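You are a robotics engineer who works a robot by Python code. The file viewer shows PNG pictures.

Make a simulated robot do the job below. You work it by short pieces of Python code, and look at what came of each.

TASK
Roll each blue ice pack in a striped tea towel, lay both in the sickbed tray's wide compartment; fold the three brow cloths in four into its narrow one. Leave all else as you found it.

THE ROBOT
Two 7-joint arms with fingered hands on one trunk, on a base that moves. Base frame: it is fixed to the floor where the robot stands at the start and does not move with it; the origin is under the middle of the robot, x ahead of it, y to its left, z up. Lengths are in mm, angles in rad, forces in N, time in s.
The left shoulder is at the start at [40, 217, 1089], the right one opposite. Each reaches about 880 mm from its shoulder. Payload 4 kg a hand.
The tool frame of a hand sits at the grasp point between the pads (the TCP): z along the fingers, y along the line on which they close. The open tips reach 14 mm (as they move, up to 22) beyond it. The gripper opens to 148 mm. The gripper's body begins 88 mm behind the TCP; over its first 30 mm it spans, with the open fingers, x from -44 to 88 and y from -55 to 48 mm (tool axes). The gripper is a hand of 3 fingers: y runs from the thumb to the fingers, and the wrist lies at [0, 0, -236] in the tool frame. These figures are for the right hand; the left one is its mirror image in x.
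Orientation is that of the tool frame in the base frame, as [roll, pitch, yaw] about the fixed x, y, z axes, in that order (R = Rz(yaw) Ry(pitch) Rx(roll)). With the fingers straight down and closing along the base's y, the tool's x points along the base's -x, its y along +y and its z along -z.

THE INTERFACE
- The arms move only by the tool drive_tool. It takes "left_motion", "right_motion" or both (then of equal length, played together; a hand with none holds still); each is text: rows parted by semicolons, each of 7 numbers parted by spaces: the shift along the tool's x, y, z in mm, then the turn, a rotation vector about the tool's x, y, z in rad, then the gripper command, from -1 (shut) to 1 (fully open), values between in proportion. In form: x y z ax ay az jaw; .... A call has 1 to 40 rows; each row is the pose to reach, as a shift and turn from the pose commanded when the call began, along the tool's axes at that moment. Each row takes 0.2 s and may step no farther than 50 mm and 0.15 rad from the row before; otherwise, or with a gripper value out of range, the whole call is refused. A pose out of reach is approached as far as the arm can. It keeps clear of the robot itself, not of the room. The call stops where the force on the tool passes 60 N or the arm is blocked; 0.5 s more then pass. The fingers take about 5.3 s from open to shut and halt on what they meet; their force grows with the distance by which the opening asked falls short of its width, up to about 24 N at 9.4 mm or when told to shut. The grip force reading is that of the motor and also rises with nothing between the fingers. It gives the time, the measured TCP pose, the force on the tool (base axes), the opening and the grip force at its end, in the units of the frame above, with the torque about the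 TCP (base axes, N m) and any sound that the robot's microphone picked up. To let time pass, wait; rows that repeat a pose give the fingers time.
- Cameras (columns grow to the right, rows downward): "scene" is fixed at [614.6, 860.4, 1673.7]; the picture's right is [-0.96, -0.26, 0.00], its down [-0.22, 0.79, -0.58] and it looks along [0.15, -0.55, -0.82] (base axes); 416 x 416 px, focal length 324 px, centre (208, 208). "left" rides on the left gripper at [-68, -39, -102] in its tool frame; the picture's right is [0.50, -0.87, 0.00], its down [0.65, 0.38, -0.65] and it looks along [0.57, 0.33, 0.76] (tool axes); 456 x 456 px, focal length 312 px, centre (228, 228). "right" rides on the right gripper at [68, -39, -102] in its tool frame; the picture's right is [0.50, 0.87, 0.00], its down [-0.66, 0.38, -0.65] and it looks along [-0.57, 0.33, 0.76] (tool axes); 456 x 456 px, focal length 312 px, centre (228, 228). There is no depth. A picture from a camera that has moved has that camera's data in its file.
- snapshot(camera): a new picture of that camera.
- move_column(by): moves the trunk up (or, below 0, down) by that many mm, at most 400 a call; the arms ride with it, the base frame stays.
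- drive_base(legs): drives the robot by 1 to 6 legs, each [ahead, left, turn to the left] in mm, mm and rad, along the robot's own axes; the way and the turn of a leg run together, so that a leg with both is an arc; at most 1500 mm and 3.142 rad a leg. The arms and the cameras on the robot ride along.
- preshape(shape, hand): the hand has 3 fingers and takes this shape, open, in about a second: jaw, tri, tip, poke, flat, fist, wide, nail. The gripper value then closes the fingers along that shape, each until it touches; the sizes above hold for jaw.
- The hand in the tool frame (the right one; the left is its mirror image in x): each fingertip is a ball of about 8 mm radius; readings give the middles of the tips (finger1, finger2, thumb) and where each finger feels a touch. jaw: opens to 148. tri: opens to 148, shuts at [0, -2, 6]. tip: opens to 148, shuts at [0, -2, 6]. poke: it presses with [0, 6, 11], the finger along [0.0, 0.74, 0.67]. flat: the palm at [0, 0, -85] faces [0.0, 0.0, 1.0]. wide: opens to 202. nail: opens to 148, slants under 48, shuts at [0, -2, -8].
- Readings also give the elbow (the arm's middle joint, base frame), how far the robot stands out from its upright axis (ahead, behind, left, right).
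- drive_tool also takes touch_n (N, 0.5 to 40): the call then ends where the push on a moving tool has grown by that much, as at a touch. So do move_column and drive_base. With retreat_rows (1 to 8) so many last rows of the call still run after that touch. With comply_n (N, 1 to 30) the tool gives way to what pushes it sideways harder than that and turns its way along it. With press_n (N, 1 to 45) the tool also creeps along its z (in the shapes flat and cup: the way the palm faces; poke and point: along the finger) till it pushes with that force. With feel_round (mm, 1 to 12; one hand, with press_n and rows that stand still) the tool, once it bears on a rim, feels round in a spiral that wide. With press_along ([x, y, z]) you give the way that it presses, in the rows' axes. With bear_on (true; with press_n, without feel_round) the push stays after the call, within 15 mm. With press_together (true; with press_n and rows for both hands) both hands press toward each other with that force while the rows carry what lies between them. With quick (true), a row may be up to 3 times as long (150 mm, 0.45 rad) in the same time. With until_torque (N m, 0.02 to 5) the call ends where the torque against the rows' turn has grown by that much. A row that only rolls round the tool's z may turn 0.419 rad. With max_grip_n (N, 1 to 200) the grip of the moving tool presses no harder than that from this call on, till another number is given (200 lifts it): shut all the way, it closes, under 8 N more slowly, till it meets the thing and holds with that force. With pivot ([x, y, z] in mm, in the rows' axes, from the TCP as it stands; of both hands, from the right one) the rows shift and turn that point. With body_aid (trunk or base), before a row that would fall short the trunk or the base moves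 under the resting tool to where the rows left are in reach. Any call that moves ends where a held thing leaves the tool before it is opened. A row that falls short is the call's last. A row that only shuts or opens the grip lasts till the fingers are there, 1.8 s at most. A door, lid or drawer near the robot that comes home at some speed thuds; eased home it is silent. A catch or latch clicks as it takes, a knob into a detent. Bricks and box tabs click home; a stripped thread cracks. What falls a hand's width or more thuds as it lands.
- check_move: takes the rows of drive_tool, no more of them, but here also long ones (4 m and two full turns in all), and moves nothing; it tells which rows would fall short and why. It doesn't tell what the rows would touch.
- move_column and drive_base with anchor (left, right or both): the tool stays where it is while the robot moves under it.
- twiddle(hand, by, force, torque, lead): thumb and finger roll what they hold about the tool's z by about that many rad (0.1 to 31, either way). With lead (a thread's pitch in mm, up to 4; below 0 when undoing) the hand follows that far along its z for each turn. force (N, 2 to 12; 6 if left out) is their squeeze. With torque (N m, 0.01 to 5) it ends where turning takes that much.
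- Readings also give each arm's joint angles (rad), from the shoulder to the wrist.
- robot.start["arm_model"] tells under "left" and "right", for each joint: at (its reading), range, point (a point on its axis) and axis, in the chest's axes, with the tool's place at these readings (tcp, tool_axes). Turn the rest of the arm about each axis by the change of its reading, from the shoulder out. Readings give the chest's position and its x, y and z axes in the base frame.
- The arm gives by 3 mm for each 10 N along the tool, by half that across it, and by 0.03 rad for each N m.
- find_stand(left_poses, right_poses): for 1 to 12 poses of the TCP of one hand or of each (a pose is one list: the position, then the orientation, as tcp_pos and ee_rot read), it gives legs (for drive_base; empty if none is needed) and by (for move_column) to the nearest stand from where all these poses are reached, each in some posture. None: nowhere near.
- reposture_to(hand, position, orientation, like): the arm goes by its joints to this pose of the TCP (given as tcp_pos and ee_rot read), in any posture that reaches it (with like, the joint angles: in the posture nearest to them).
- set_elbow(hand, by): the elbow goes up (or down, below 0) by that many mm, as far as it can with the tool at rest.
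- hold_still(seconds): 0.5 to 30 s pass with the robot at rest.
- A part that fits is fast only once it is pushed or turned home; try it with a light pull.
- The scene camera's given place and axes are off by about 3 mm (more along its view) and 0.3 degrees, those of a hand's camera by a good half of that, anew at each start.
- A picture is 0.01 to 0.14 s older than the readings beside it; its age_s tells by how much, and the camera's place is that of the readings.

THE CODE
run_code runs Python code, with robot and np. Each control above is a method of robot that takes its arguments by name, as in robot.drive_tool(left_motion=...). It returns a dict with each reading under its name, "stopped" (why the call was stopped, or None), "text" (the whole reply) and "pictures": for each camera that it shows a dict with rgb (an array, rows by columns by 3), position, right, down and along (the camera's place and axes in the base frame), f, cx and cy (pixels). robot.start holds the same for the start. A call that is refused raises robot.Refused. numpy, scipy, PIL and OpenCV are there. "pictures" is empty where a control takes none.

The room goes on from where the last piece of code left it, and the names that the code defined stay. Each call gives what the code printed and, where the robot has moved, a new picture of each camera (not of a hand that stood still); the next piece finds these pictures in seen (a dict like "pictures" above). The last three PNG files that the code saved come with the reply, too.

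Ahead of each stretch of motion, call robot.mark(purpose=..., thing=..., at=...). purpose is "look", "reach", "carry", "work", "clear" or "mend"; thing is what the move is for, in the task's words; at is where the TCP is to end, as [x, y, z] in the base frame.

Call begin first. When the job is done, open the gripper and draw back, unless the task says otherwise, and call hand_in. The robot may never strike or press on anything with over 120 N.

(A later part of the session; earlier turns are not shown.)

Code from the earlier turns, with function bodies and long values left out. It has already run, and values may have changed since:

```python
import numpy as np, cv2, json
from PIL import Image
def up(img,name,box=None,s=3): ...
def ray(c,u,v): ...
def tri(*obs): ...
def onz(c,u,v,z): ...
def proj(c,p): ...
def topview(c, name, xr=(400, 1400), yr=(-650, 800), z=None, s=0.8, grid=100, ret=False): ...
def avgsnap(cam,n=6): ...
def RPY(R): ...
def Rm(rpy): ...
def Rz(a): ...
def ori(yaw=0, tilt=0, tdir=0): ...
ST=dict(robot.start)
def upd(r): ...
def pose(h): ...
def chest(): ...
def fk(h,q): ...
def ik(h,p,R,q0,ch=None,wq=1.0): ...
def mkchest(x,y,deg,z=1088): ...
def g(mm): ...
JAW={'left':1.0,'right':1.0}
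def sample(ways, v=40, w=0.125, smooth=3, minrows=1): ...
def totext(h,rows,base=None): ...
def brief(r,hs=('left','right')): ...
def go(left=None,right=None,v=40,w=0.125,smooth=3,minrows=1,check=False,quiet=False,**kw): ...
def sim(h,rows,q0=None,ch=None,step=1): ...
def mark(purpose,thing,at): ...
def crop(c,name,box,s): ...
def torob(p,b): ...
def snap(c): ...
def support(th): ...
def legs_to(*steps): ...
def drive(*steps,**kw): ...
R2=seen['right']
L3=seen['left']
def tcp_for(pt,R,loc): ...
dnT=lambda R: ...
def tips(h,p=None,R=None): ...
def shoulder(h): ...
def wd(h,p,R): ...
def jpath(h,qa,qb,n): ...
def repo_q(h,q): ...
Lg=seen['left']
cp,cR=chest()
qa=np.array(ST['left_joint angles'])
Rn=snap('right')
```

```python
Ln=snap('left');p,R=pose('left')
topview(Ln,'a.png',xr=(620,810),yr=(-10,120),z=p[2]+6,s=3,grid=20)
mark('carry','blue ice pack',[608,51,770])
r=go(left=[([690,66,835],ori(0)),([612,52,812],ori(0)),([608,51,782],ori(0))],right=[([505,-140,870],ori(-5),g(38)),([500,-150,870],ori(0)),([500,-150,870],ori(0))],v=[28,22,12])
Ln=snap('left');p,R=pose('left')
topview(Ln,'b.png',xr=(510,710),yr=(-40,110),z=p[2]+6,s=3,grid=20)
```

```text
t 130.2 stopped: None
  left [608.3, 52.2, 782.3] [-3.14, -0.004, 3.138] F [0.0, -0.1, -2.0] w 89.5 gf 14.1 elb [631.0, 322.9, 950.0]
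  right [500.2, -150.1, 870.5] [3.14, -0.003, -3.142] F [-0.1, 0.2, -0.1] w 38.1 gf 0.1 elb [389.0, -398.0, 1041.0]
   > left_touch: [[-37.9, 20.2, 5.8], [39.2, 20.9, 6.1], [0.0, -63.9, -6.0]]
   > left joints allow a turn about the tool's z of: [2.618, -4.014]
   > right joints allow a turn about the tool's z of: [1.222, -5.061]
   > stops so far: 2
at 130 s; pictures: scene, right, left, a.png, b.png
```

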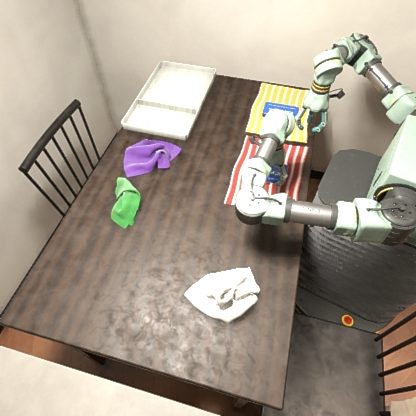

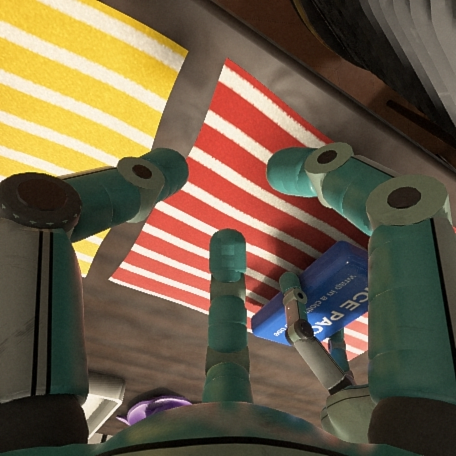

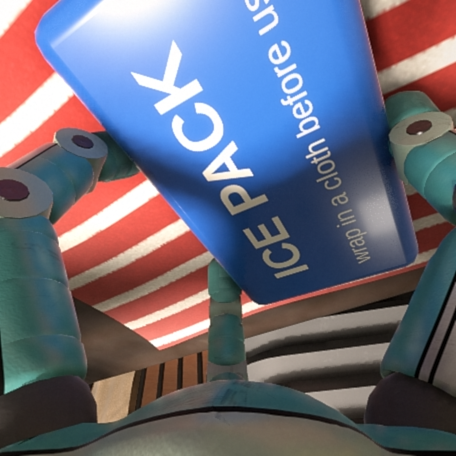

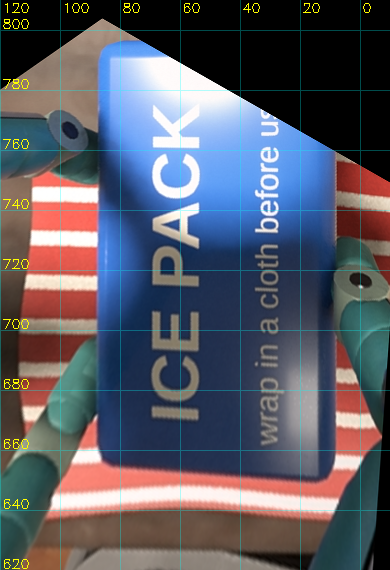

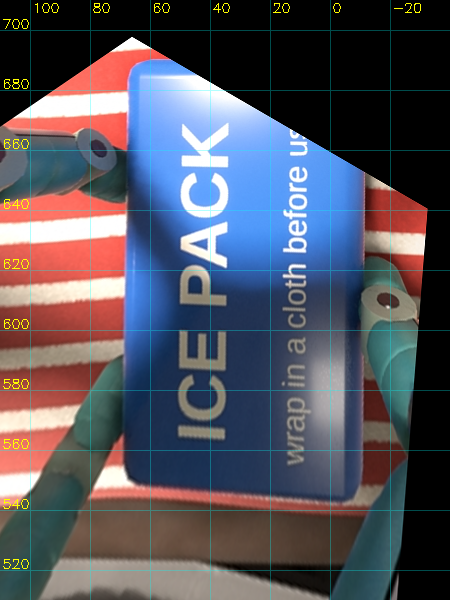

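```python
r=go(left=[([601,52,777],ori(0)),([601,52,765],ori(0))],v=[6,3],smooth=1,touch_n=4)
mark('clear','blue ice pack',[610,60,815])
p,R=pose('left')
r=go(left=[(p+[0,0,2],R,g(116))],smooth=1,minrows=7,quiet=True)
mark('reach','striped tea towel',[692,165,800])
r=go(left=[(p+[0,0,48],R),([680,150,825],ori(0),g(38)),([692,167,800],ori(0))],right=[([500,-140,870],ori(0)),([510,60,850],ori(0)),([524,167,800],ori(0))],v=[14,26,20],w=0.1)
print(ST['left_joint angles'],ST['right_joint angles'])
```

```text
t 132.2 stopped: stopped in row 6 (left hand): the force on the tool changed by as much as was asked; the commanded pose now lies on the row's line, as far along as the tool got
  left [600.9, 52.1, 768.7] [3.136, 0.004, -3.136] F [-0.4, -0.4, -0.3] w 89.5 gf 14.2 elb [630.0, 322.0, 941.0]
   > left_touch: [[-37.8, 20.1, 5.5], [38.4, 21.3, 6.2], [-0.1, -64.6, -6.4]]
   > left joints allow a turn about the tool's z of: [2.618, -3.84]
   > stops so far: 2
   > stopped in row 6 (left hand): the force on the tool changed by as much as was asked; the commanded pose now lies on the row's line, as far along as the tool got
t 140.4 stopped: None
  left [692.4, 166.8, 800.7] [3.14, 0.002, 3.14] F [-0.1, 0.3, 0.7] w 36.7 gf 0.0 elb [606.0, 427.0, 979.0]
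  right [523.7, 167.3, 799.7] [3.142, -0.003, -3.142] F [0.1, -0.3, -0.2] w 38.1 gf 0.0 elb [520.0, -110.0, 1002.0]
   > left joints allow a turn about the tool's z of: [2.094, -4.363]
   > right joints allow a turn about the tool's z of: [0.873, -5.585]
   > stops so far: 2
[1.609, 0.714, -1.372, 1.824, -2.286, 2.229, -0.99] [1.674, -0.22, -1.417, 1.702, -2.161, 2.079, 2.543]
at 140 s; pictures: scene, right, left
```

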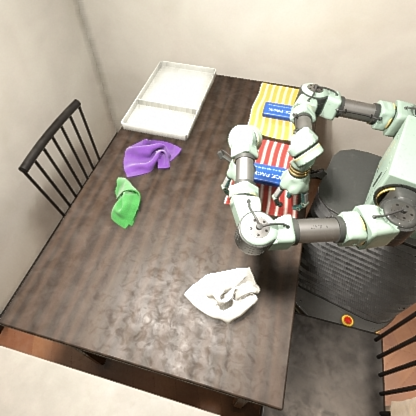

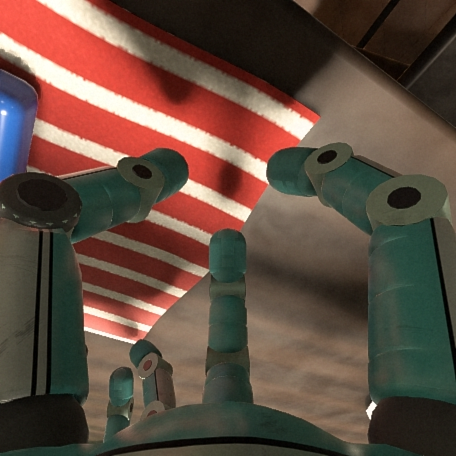

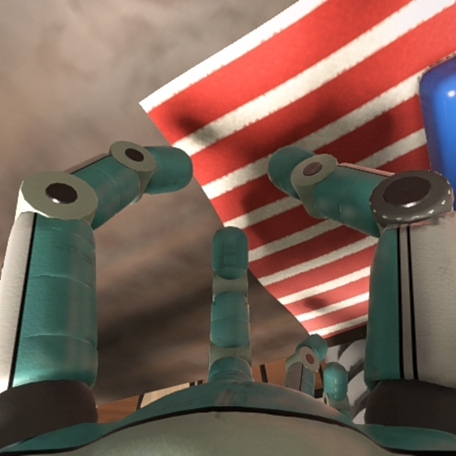

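```python
def tv2(name,xr,yr,z=752,s=2.5,grid=20,cams=('left','right'),marks=True):
    ims=[]
    for c in cams:
        pic=snap(c) if isinstance(c,str) else c
        im=topview(pic,None,xr=xr,yr=yr,z=z,s=s,grid=grid,ret=True)
        if marks:
            for h,col in(('left',(0,255,0)),('right',(255,0,255))):
                for t in tips(h): cv2.circle(im,(int((yr[1]-t[1])*s),int((xr[1]-t[0])*s)),int(8*s),col,1)
        ims.append(im)
    Image.fromarray(np.concatenate(ims,1)).save(name)
tv2('a.png',(460,760),(20,240),s=3)
print(tips('left'),tips('right'))
```

```text
[[715.6 179.4 795. ]
 [670.1 179.6 794.8]
 [691.8 139.2 795. ]] [[500.2 180.9 793.2]
 [546.3 180.2 793.5]
 [523.7 139.7 793.2]]
at 140 s; pictures: a.png
```

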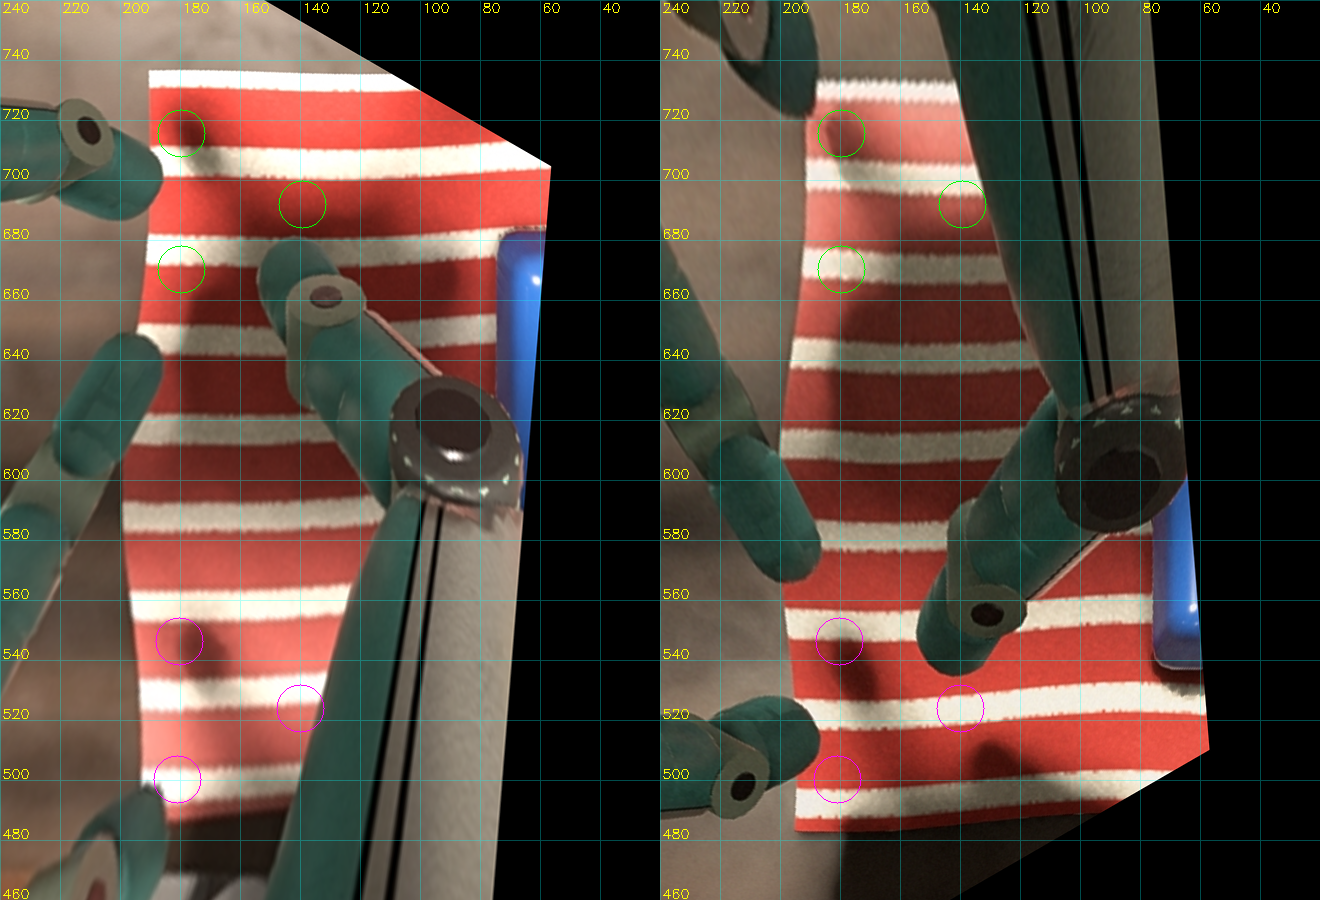

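```python
def pinch(hands,shift=None,press=6,n=8,pre=3,hold=3,along=False,**kw):
    rows={}
    for h in hands:
        p,R=pose(h);j0=JAW[h];s=np.zeros(3) if shift is None else np.array(shift[h] if isinstance(shift,dict) else shift,float)
        rows[h]=[(p,R,j0)]*pre+[(p+s*k/n,R,j0+(-1-j0)*k/n) for k in range(1,n+1)]+[(p+s,R,-1)]*hold
    if along: kw['press_along']=dnT(pose(hands[0])[1])
    r=upd(robot.drive_tool(**{h+'_motion':totext(h,rows[h]) for h in hands},press_n=press,max_grip_n=200,**kw))
    for h in hands: JAW[h]=-1
    brief(r,hands);return r
mark('reach','striped tea towel',[692,172,767])
r=go(left=[([692,172,775],None),([692,172,768],None)],right=[([524,176,775],None),([524,176,768],None)],v=[12,5],smooth=2,quiet=True)
mark('work','striped tea towel',[692,164,767])
r=pinch(['left','right'],shift=[0,-8,0])
print(ST['left_fingertips'],ST['right_fingertips'])
up(np.concatenate([snap('left')['rgb'],snap('right')['rgb']],1),'a.png',s=1.5)
pl,pr=pose('left')[0],pose('right')[0]
r=go(left=[(pl+[0,-8,28],ori(0))],right=[(pr+[0,-8,28],ori(0))],v=8,smooth=2)
```

```text
t 144.4 stopped: stopped in row 11 (left hand): the held thing left the tool; the commanded pose is now the measured one
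  left [691.4, 164.4, 765.7] [-3.142, 0.004, 3.14] F [-0.2, 0.5, 7.8] w 2.4 gf 0.0 elb [606.0, 427.0, 957.0]
  right [523.8, 169.0, 765.5] [3.142, -0.002, -3.142] F [-0.1, -0.6, 10.4] w 0.0 gf 0.2 elb [521.0, -110.0, 978.0]
   > left joints allow a turn about the tool's z of: [2.269, -4.363]
   > right joints allow a turn about the tool's z of: [0.873, -5.76]
   > stops so far: 2
   > stopped in row 11 (left hand): the held thing left the tool; the commanded pose is now the measured one
[[-7.0, 5.3, 4.8], [8.4, 6.3, 4.7], [1.0, -5.5, 4.9]] [[7.1, 2.9, 6.1], [-6.0, 3.6, 5.3], [-0.4, -7.6, 6.3]]
t 146.1 stopped: None
  left [691.4, 157.1, 790.7] [-3.142, 0.002, 3.14] F [0.4, 0.4, -0.2] w 0.0 gf 3.6 elb [609.0, 419.0, 975.0]
  right [524.0, 161.1, 790.1] [3.142, -0.003, -3.142] F [0.1, 0.1, -0.4] w 0.0 gf 3.2 elb [520.0, -117.0, 996.0]
   > left joints allow a turn about the tool's z of: [2.269, -4.363]
   > right joints allow a turn about the tool's z of: [0.873, -5.585]
   > stops so far: 2
at 146 s; pictures: scene, right, left, a.png
```

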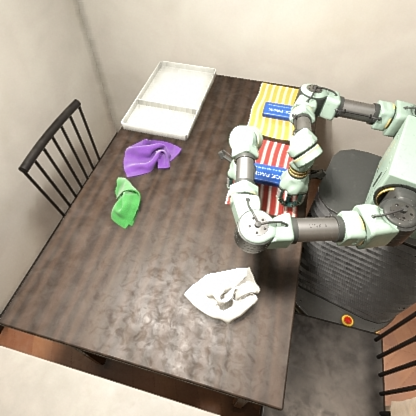

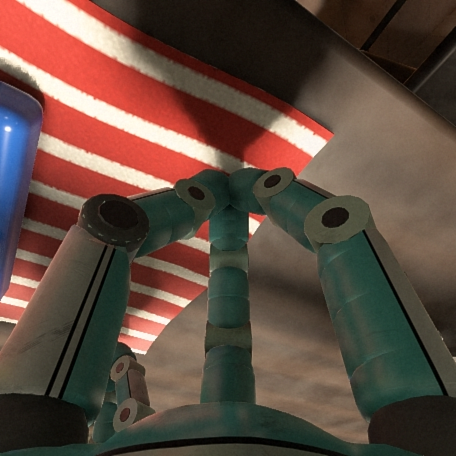

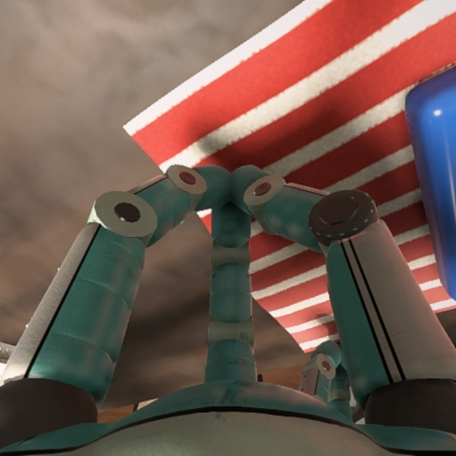

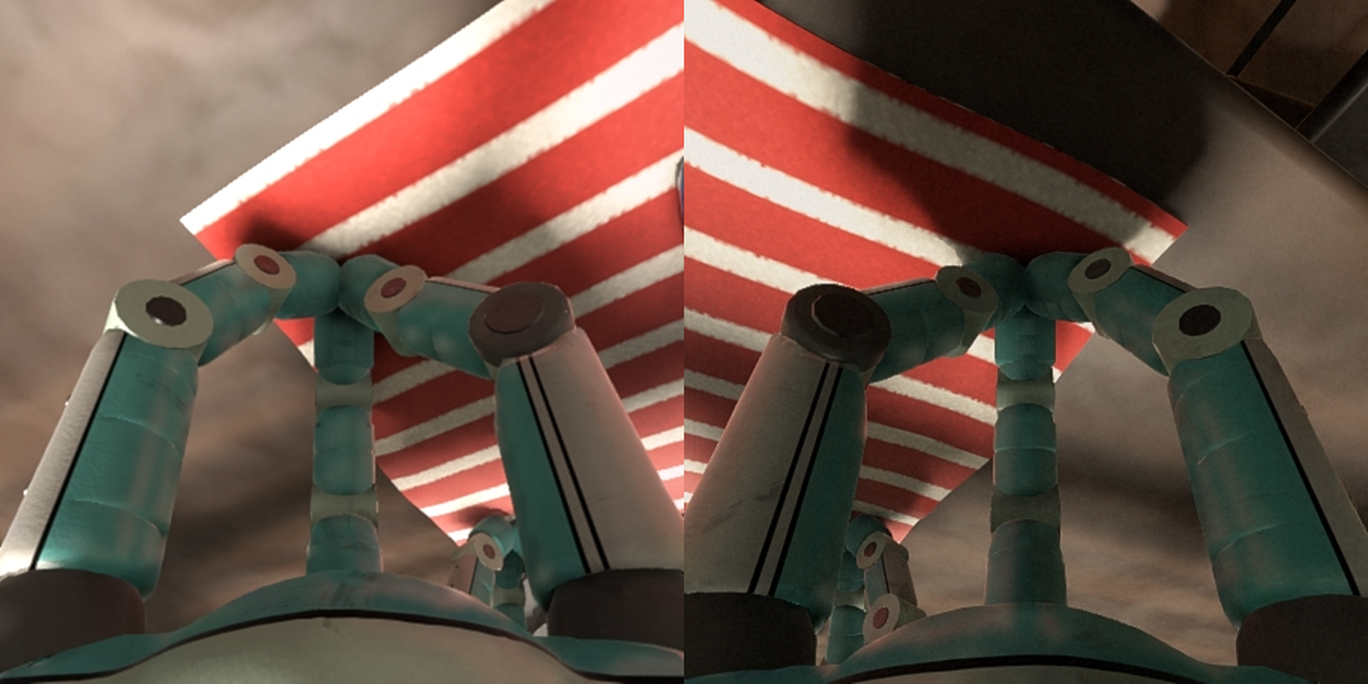

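```python
def toolcam(c,p,R):
    d=dict(c);d['position']=R.T@(np.array(c['position'])-p)
    for k in('right','down','along'):d[k]=R.T@np.array(c[k])
    return d
Rn=snap('right');TC=toolcam(Rn,*pose('right'))
er=np.array([np.cos(np.pi/6),np.sin(np.pi/6),0]);nn=np.array([.5,-np.cos(np.pi/6),0])
def rz(u,v,off):
    o,d=ray(TC,u,v);t=(off-o@nn)/(d@nn);q=o+t*d;return np.array([q@er,q[2]]).round(1)
for w,dip,pip in((0,(273,181),(335,216)),(38,(327,157),(403,199)),(61,(358,146),(437,194)),(148,(452,112),None)):
    a=rz(*dip,8);tipc=np.array([w/2+8,6]);d=tipc-a
    print(w,'dip',a,'pip',rz(*pip,9) if pip else None,'distal len',np.linalg.norm(d).round(1),'slant',np.degrees(np.arctan2(-d[0],d[1])).round())
crop(Rn,'a.png',(150,140,330,280),6)
crop(R2,'b.png',(200,280,260,410),6)
crop(L3,'c.png',(0,50,100,260),5)
```

```text
0 dip [23. -5.] pip [ 38.  -35.8] distal len 18.6 slant 54.0
38 dip [42.9 -5.7] pip [ 54.1 -39.2] distal len 19.7 slant 54.0
61 dip [52.8 -7.6] pip [ 60.5 -41.7] distal len 19.7 slant 46.0
148 dip [ 78.3 -12.1] pip None distal len 18.5 slant -12.0
at 147 s; pictures: a.png, b.png, c.png
```

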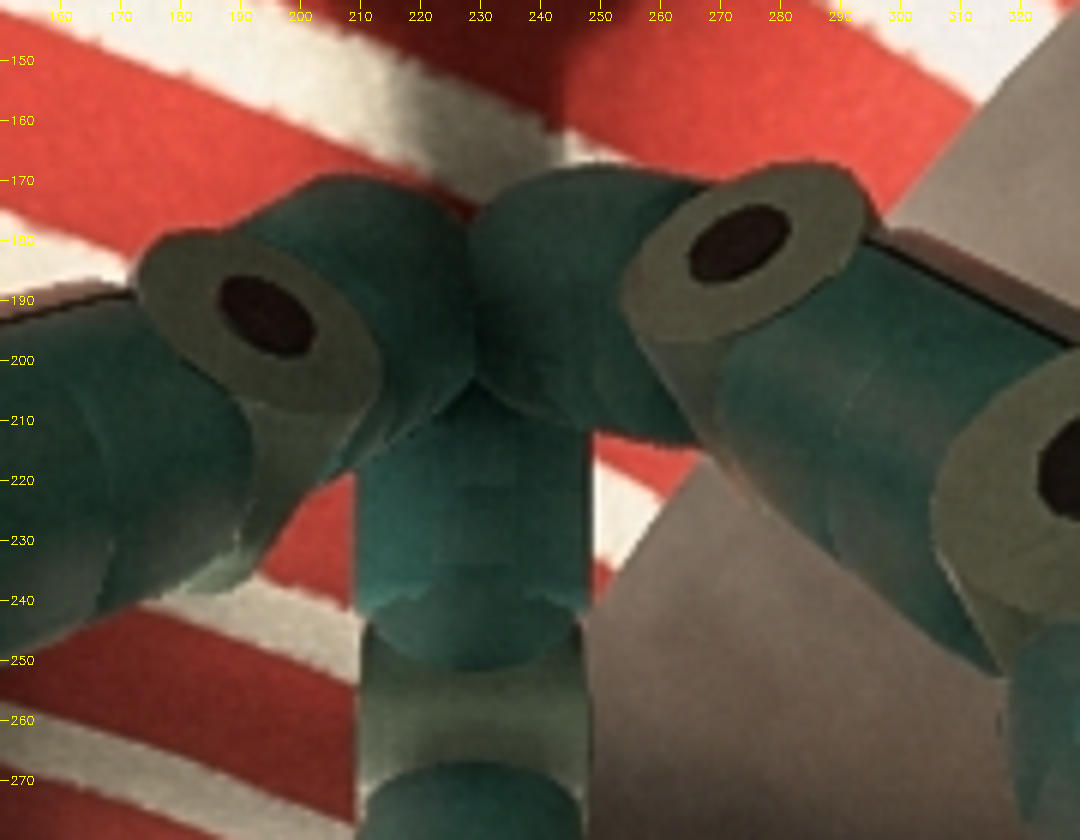

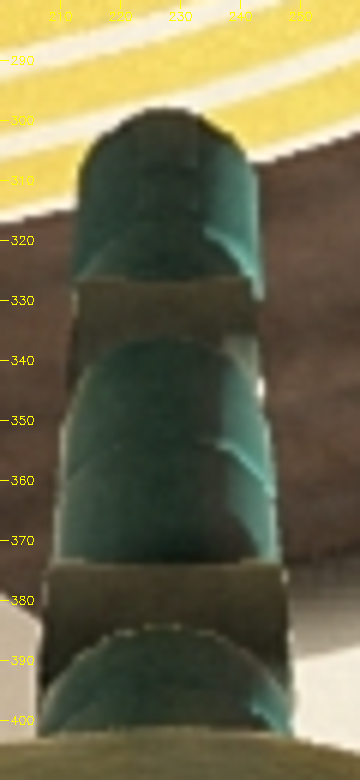

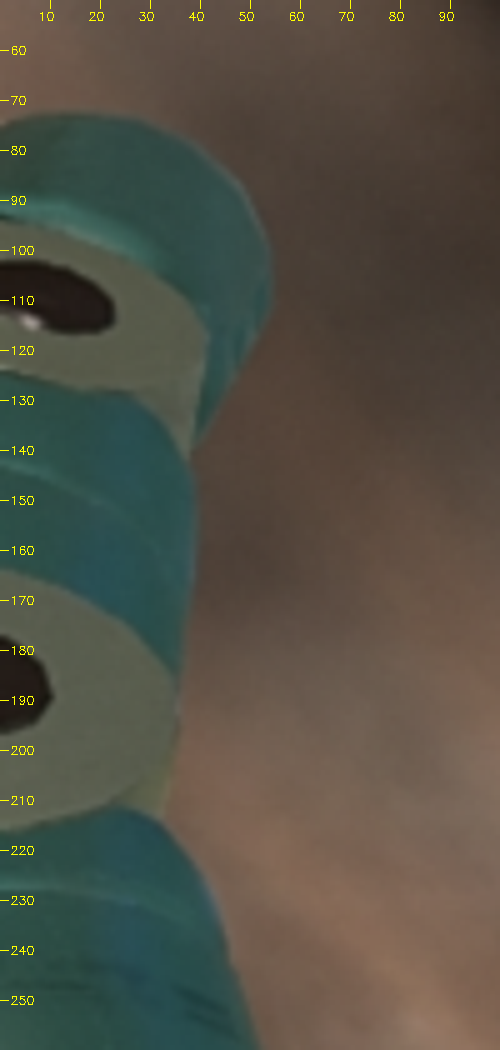

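```python
tv2('a.png',(460,760),(20,240),s=3)
crop(Lg,'b.png',(40,180,420,400),3)
```

```text
at 147 s; pictures: a.png, b.png
```

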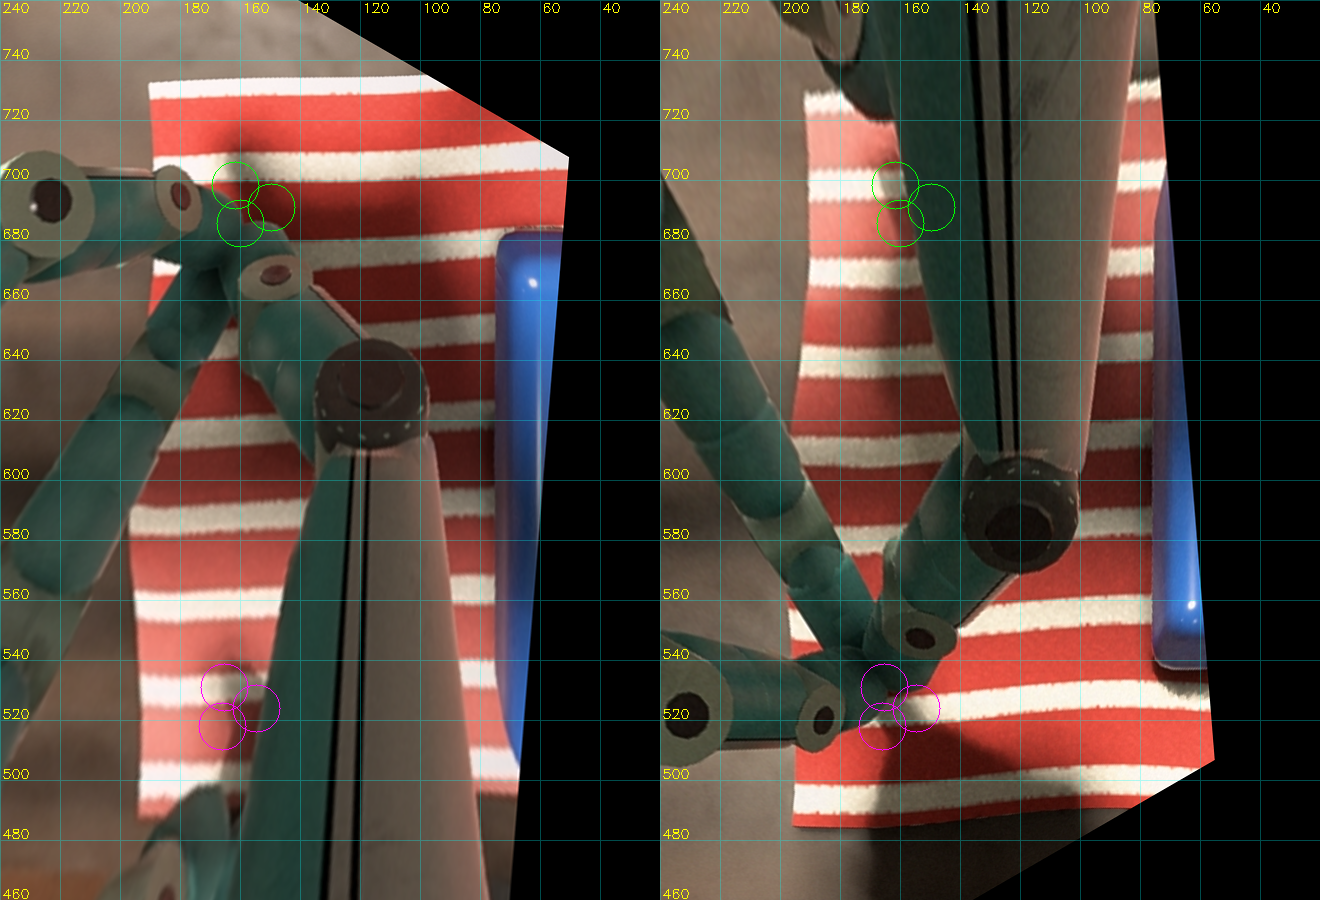

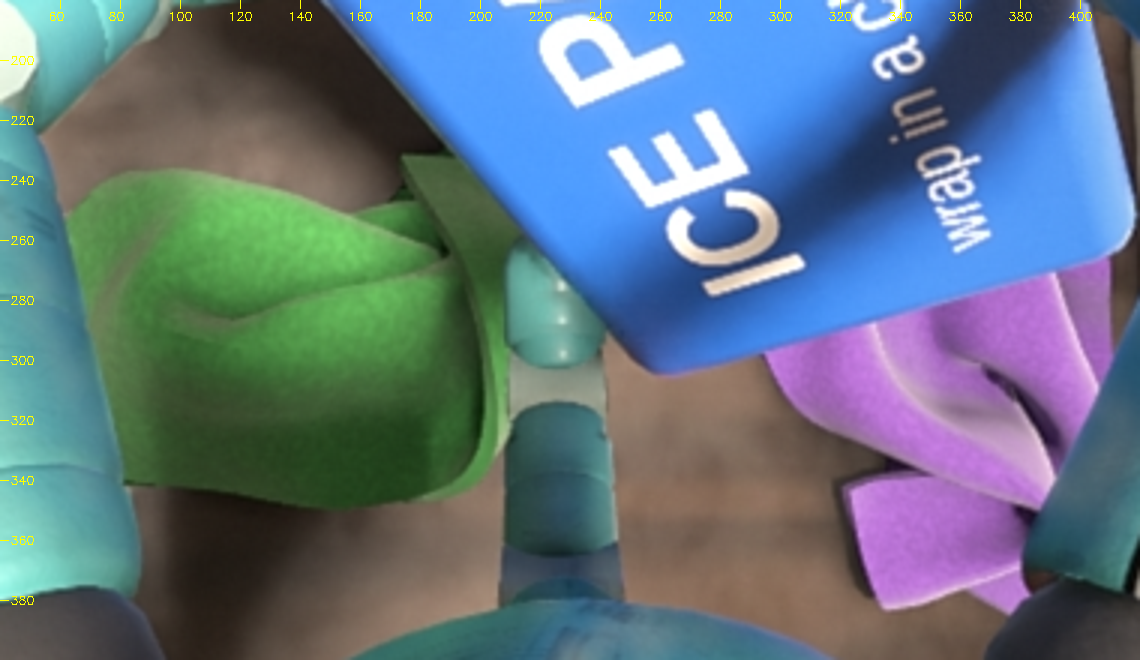

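```python
mark('mend','striped tea towel',[688,177,767])
r=go(left=[([688,177,788],ori(0),g(72))],right=[([529,166,788],ori(0),g(72))],smooth=1,minrows=12,quiet=True)
r=go(left=[([688,177,767],ori(0))],right=[([529,166,768],ori(0))],v=7,smooth=2)
def close_to(hands,w,shift=(0,0,0),press=8,step=4.,pre=3,hold=1,along=False,**kw):
    rows={};n=max(2,int(np.ceil(max((JAW[h]+1)*74-max(w,0) for h in hands)/step)))
    for h in hands:
        p,R=pose(h);j0=JAW[h];s=np.array(shift[h] if isinstance(shift,dict) else shift,float)
        rows[h]=[(p,R,j0)]*pre+[(p+s*k/n,R,j0+(g(w)-j0)*k/n) for k in range(1,n+1)]+[(p+s,R,g(w))]*hold
    if along: kw['press_along']=dnT(pose(hands[0])[1])
    if press: kw['press_n']=press
    r=upd(robot.drive_tool(**{h+'_motion':totext(h,rows[h]) for h in hands},**kw))
    for h in hands: JAW[h]=g(w)
    brief(r,hands);return r
def both(name='a.png',s=1.5): up(np.concatenate([snap('left')['rgb'],snap('right')['rgb']],1),name,s=s)
r=close_to(['left','right'],36,shift=[0,-10,0],pre=4);both();tv2('b.png',(460,760),(20,240),s=3)
```

```text
t 151.2 stopped: None
  left [687.6, 176.6, 767.2] [-3.14, -0.007, 3.14] F [0.1, 0.2, 0.9] w 71.7 gf 0.0 elb [601.0, 439.0, 960.0]
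  right [528.9, 166.2, 767.5] [3.14, 0.003, 3.142] F [0.1, -0.3, 0.4] w 71.5 gf 0.0 elb [521.0, -113.0, 981.0]
   > left joints allow a turn about the tool's z of: [2.269, -4.363]
   > right joints allow a turn about the tool's z of: [0.873, -5.585]
   > stops so far: 2
t 154.7 stopped: None
  left [687.8, 165.9, 764.2] [-3.131, -0.004, 3.14] F [0.4, -0.1, 7.9] w 32.8 gf 1.6 elb [604.0, 432.0, 957.0]
  right [528.8, 156.3, 762.4] [-3.141, 0.003, 3.14] F [0.7, -0.2, 11.8] w 18.9 gf 1.7 elb [522.0, -122.0, 978.0]
   > left joints allow a turn about the tool's z of: [2.269, -4.363]
   > right joints allow a turn about the tool's z of: [0.873, -5.585]
   > stops so far: 2
at 155 s; pictures: scene, right, left, a.png, b.png
```

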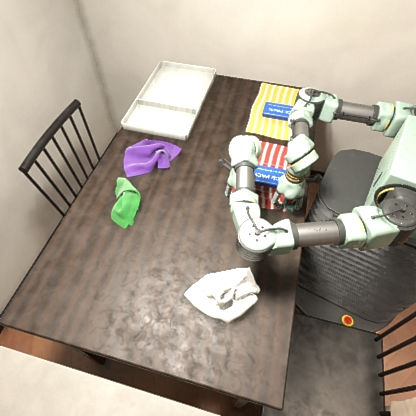

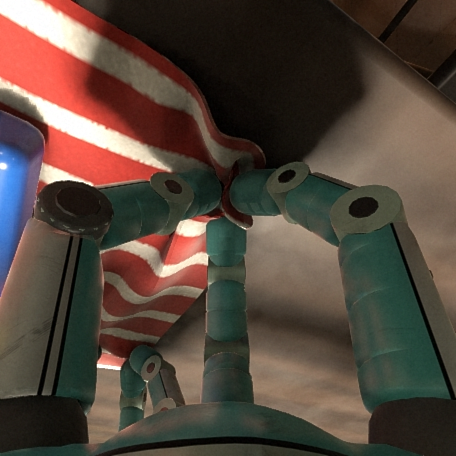

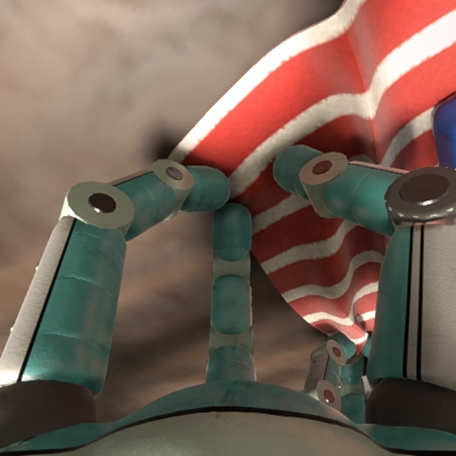

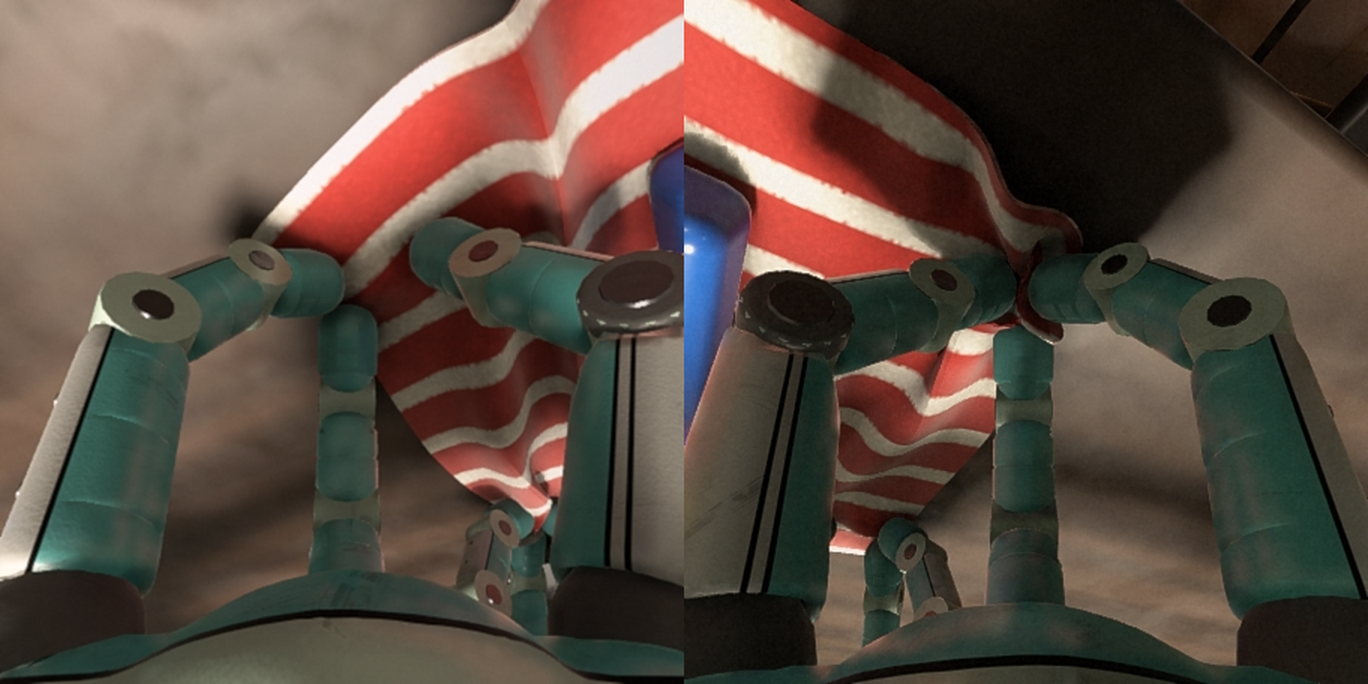

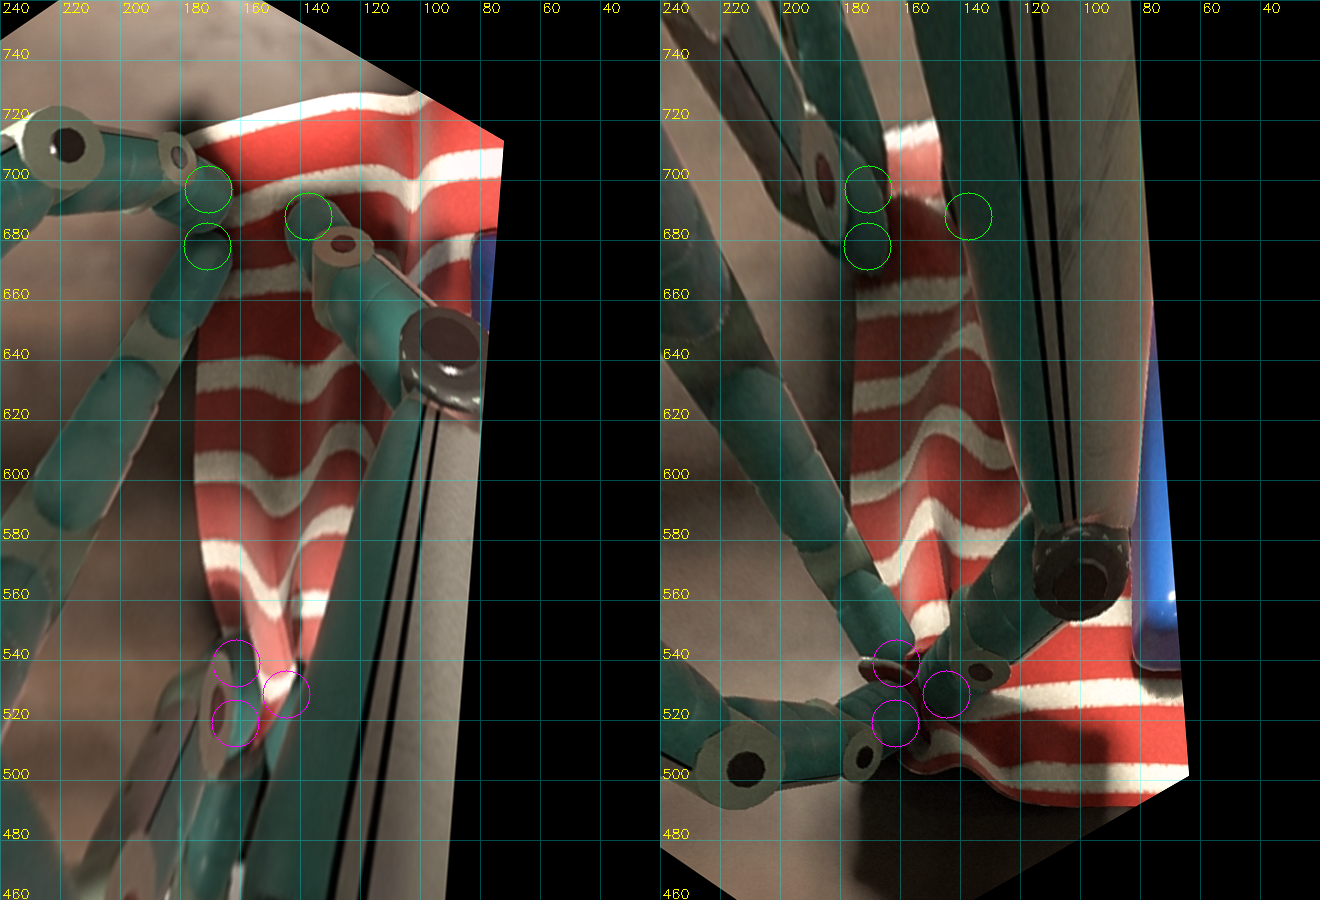

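```python
r=close_to(['left','right'],0,pre=1,hold=4);both();print(ST['left_fingertips'],ST['right_fingertips'])
```

```text
t 159.0 stopped: None
  left [688.0, 166.2, 762.7] [-3.136, -0.005, 3.14] F [-0.5, 0.9, 7.6] w 15.4 gf 23.9 elb [605.0, 431.0, 957.0]
  right [529.0, 155.8, 762.2] [-3.141, 0.002, 3.142] F [0.8, -1.9, 8.4] w 16.5 gf 23.9 elb [522.0, -123.0, 978.0]
   > left joints allow a turn about the tool's z of: [2.269, -4.363]
   > right joints allow a turn about the tool's z of: [0.873, -5.76]
   > stops so far: 2
[[-6.3, 4.1, 2.2], [6.5, 5.6, 2.4], [-0.5, -9.3, 2.1]] [[8.5, 4.8, 1.9], [-7.9, 3.6, 1.9], [-0.3, -8.4, 3.0]]
at 159 s; pictures: scene, left, a.png
```

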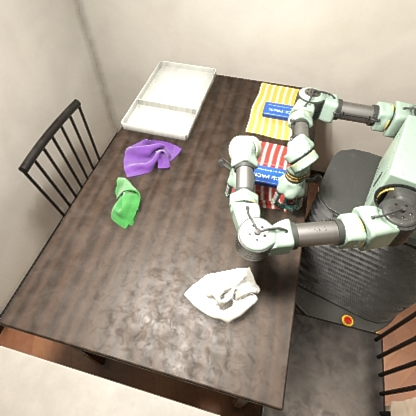

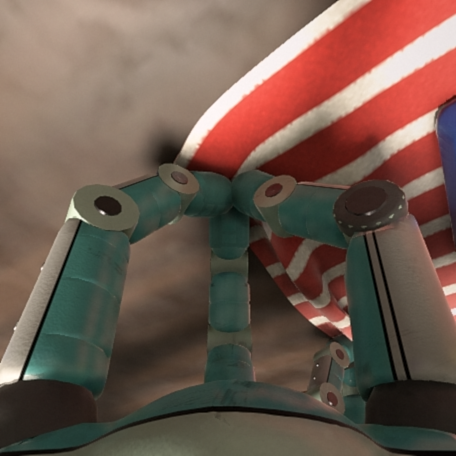

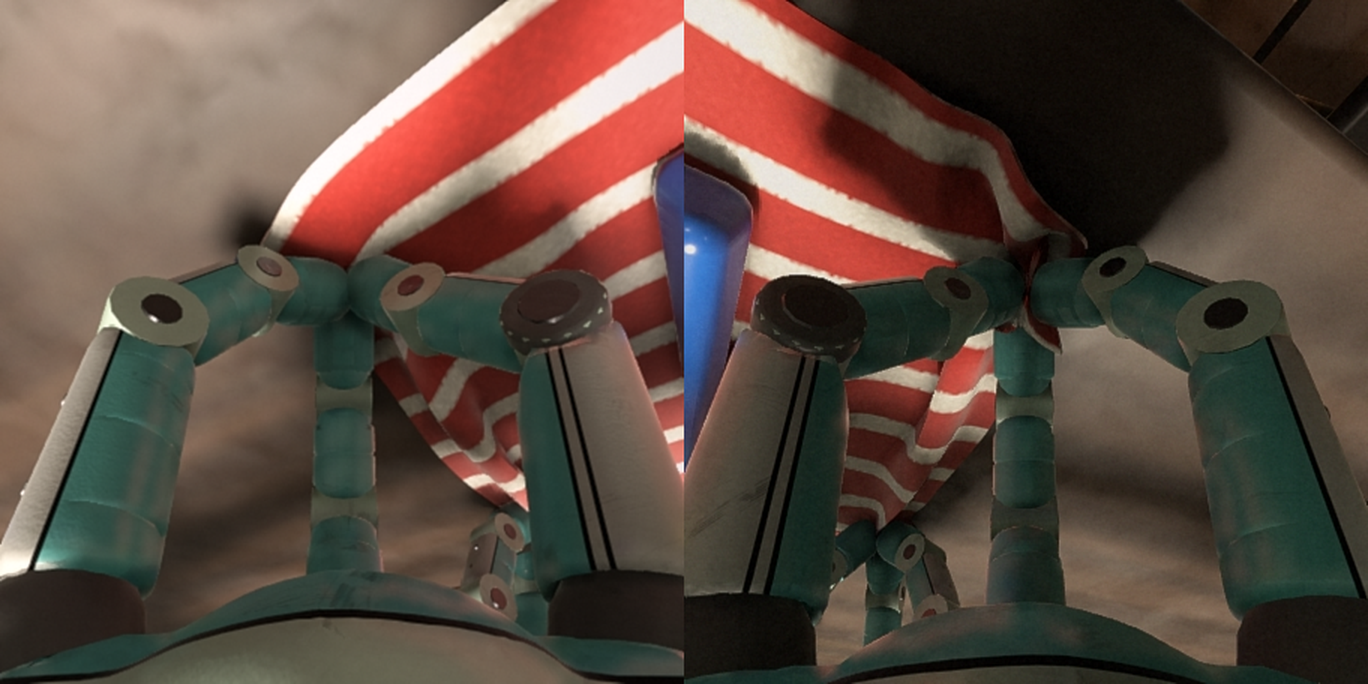

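```python
mark('work','striped tea towel',[688,150,795])
pl,pr=pose('left')[0],pose('right')[0]
r=go(left=[(pl+[0,-16,35],ori(0))],right=[(pr+[0,-14,35],ori(0))],v=8,smooth=2);both()
up(snap('scene')['rgb'][110:260,200:350],'b.png',s=6)
```

```text
t 160.7 stopped: None
  left [688.1, 150.8, 793.7] [-3.14, 0.0, -3.135] F [-0.4, 0.6, -0.6] w 15.4 gf 23.6 elb [610.0, 415.0, 978.0]
  right [529.0, 141.8, 794.3] [-3.141, 0.002, 3.142] F [1.0, 0.1, -0.7] w 16.1 gf 24.1 elb [520.0, -136.0, 1001.0]
   > left joints allow a turn about the tool's z of: [2.269, -4.363]
   > right joints allow a turn about the tool's z of: [0.873, -5.585]
   > stops so far: 2
at 161 s; pictures: scene, right, left, a.png, b.png
```

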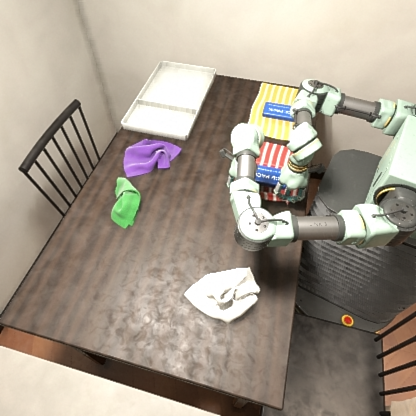

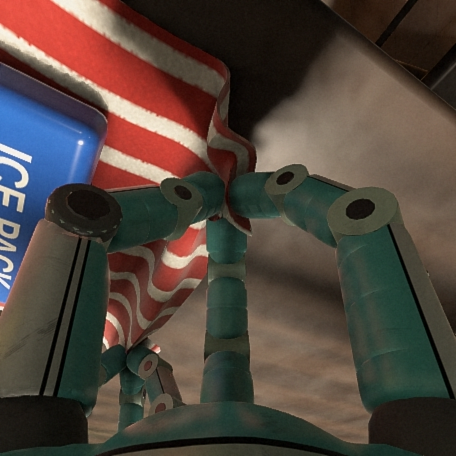

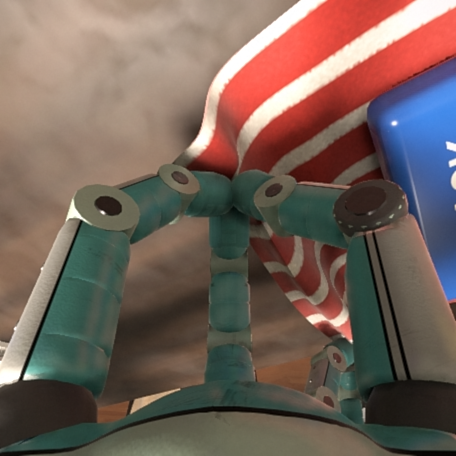

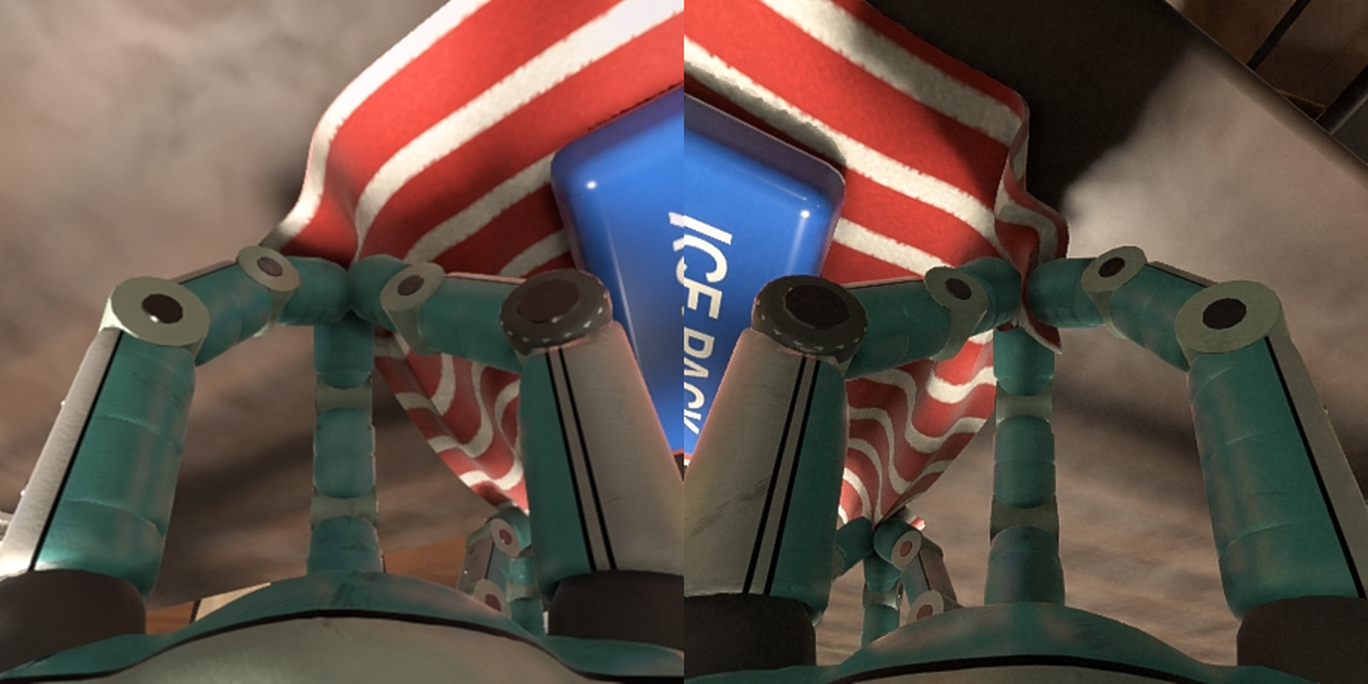

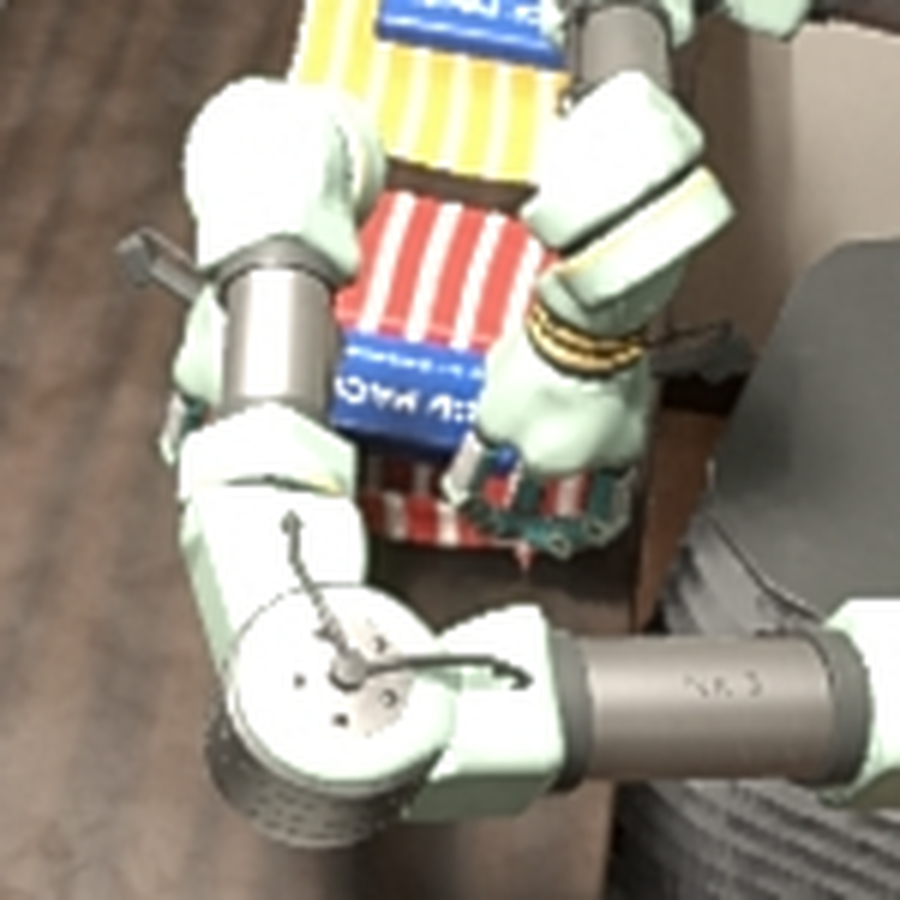

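```python
tv2('a.png',(460,760),(-20,200),z=776,s=3)
```

```text
at 161 s; pictures: a.png
```

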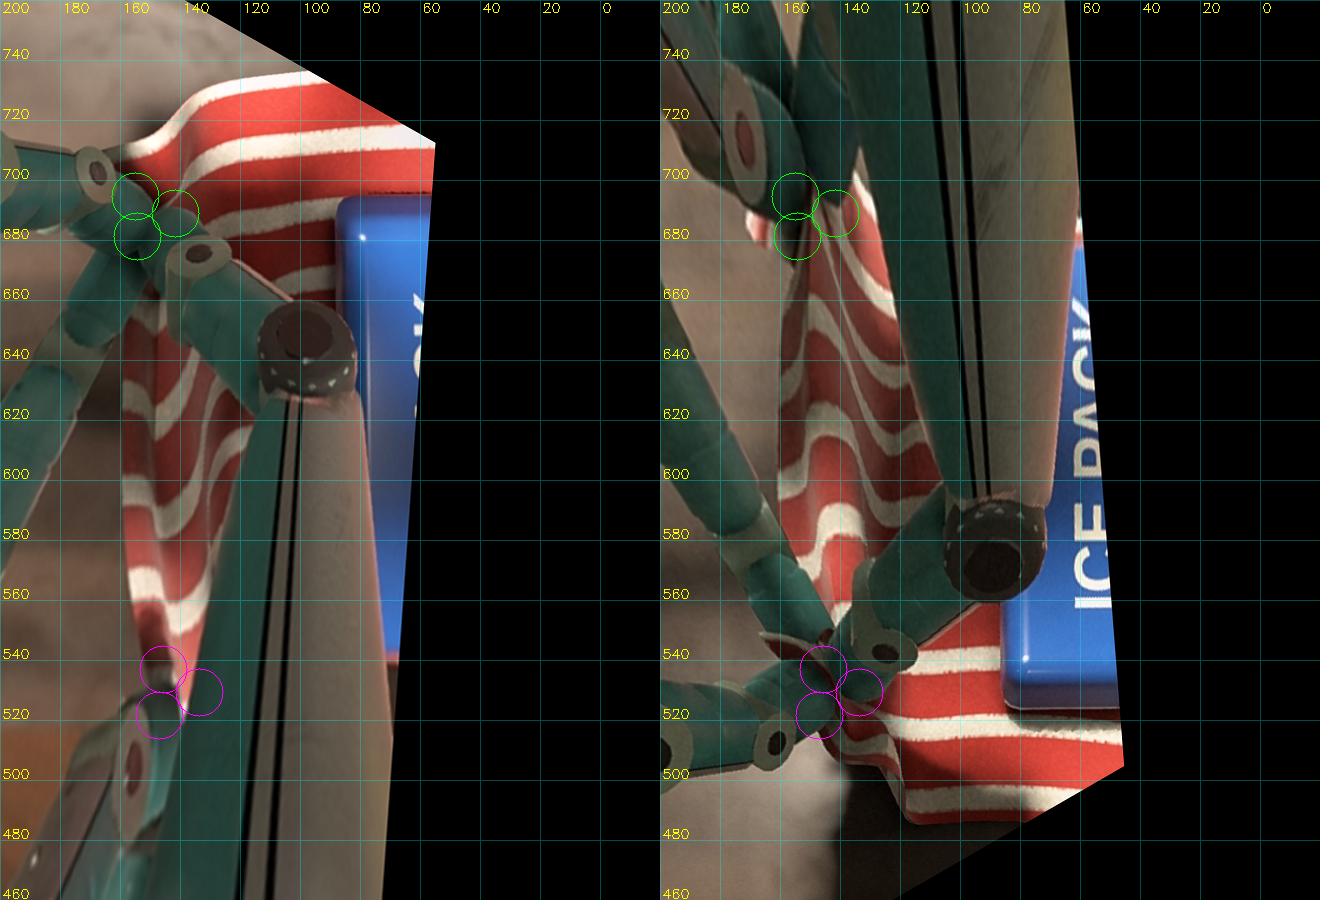

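```python
def arcW(x,pts,yaw=0,tdir=90): return [([x,y,z],ori(yaw,t,tdir)) for y,z,t in pts]
pts=[(122,818,8),(87,832,20),(55,820,33),(36,797,42)]
WL,WR=arcW(688,pts),arcW(529,pts)
r=go(left=WL,right=WR,check=True)
if 'every row' in r['text']:
    mark('work','striped tea towel',[688,36,797])
    r=go(left=WL,right=WR,v=14,w=0.07);both()
    up(snap('scene')['rgb'][110:260,200:350],'b.png',s=6)
```

```text
8 rows: every row is in reach
left fingertips at the last pose, as now bent (base frame): [[694.0, 40.0, 798.0], [681.0, 40.0, 798.0], [688.0, 31.0, 789.0]]
right fingertips at the last pose, as now bent (base frame): [[522.0, 41.0, 799.0], [537.0, 41.0, 798.0], [529.0, 32.0, 789.0]]
t 164.6 stopped: None
  left [687.6, 35.4, 796.1] [2.405, 0.003, 3.138] F [-0.2, 0.3, -0.5] w 14.7 gf 23.9 elb [583.0, 130.0, 1048.0]
  right [529.4, 35.9, 796.7] [2.41, -0.005, -3.138] F [1.6, -0.3, 2.0] w 15.8 gf 23.8 elb [426.0, -343.0, 841.0]
   > left joints allow a turn about the tool's z of: [1.745, -4.538]
   > right joints allow a turn about the tool's z of: [1.222, -5.411]
   > stops so far: 2
at 165 s; pictures: scene, right, left, a.png, b.png
```

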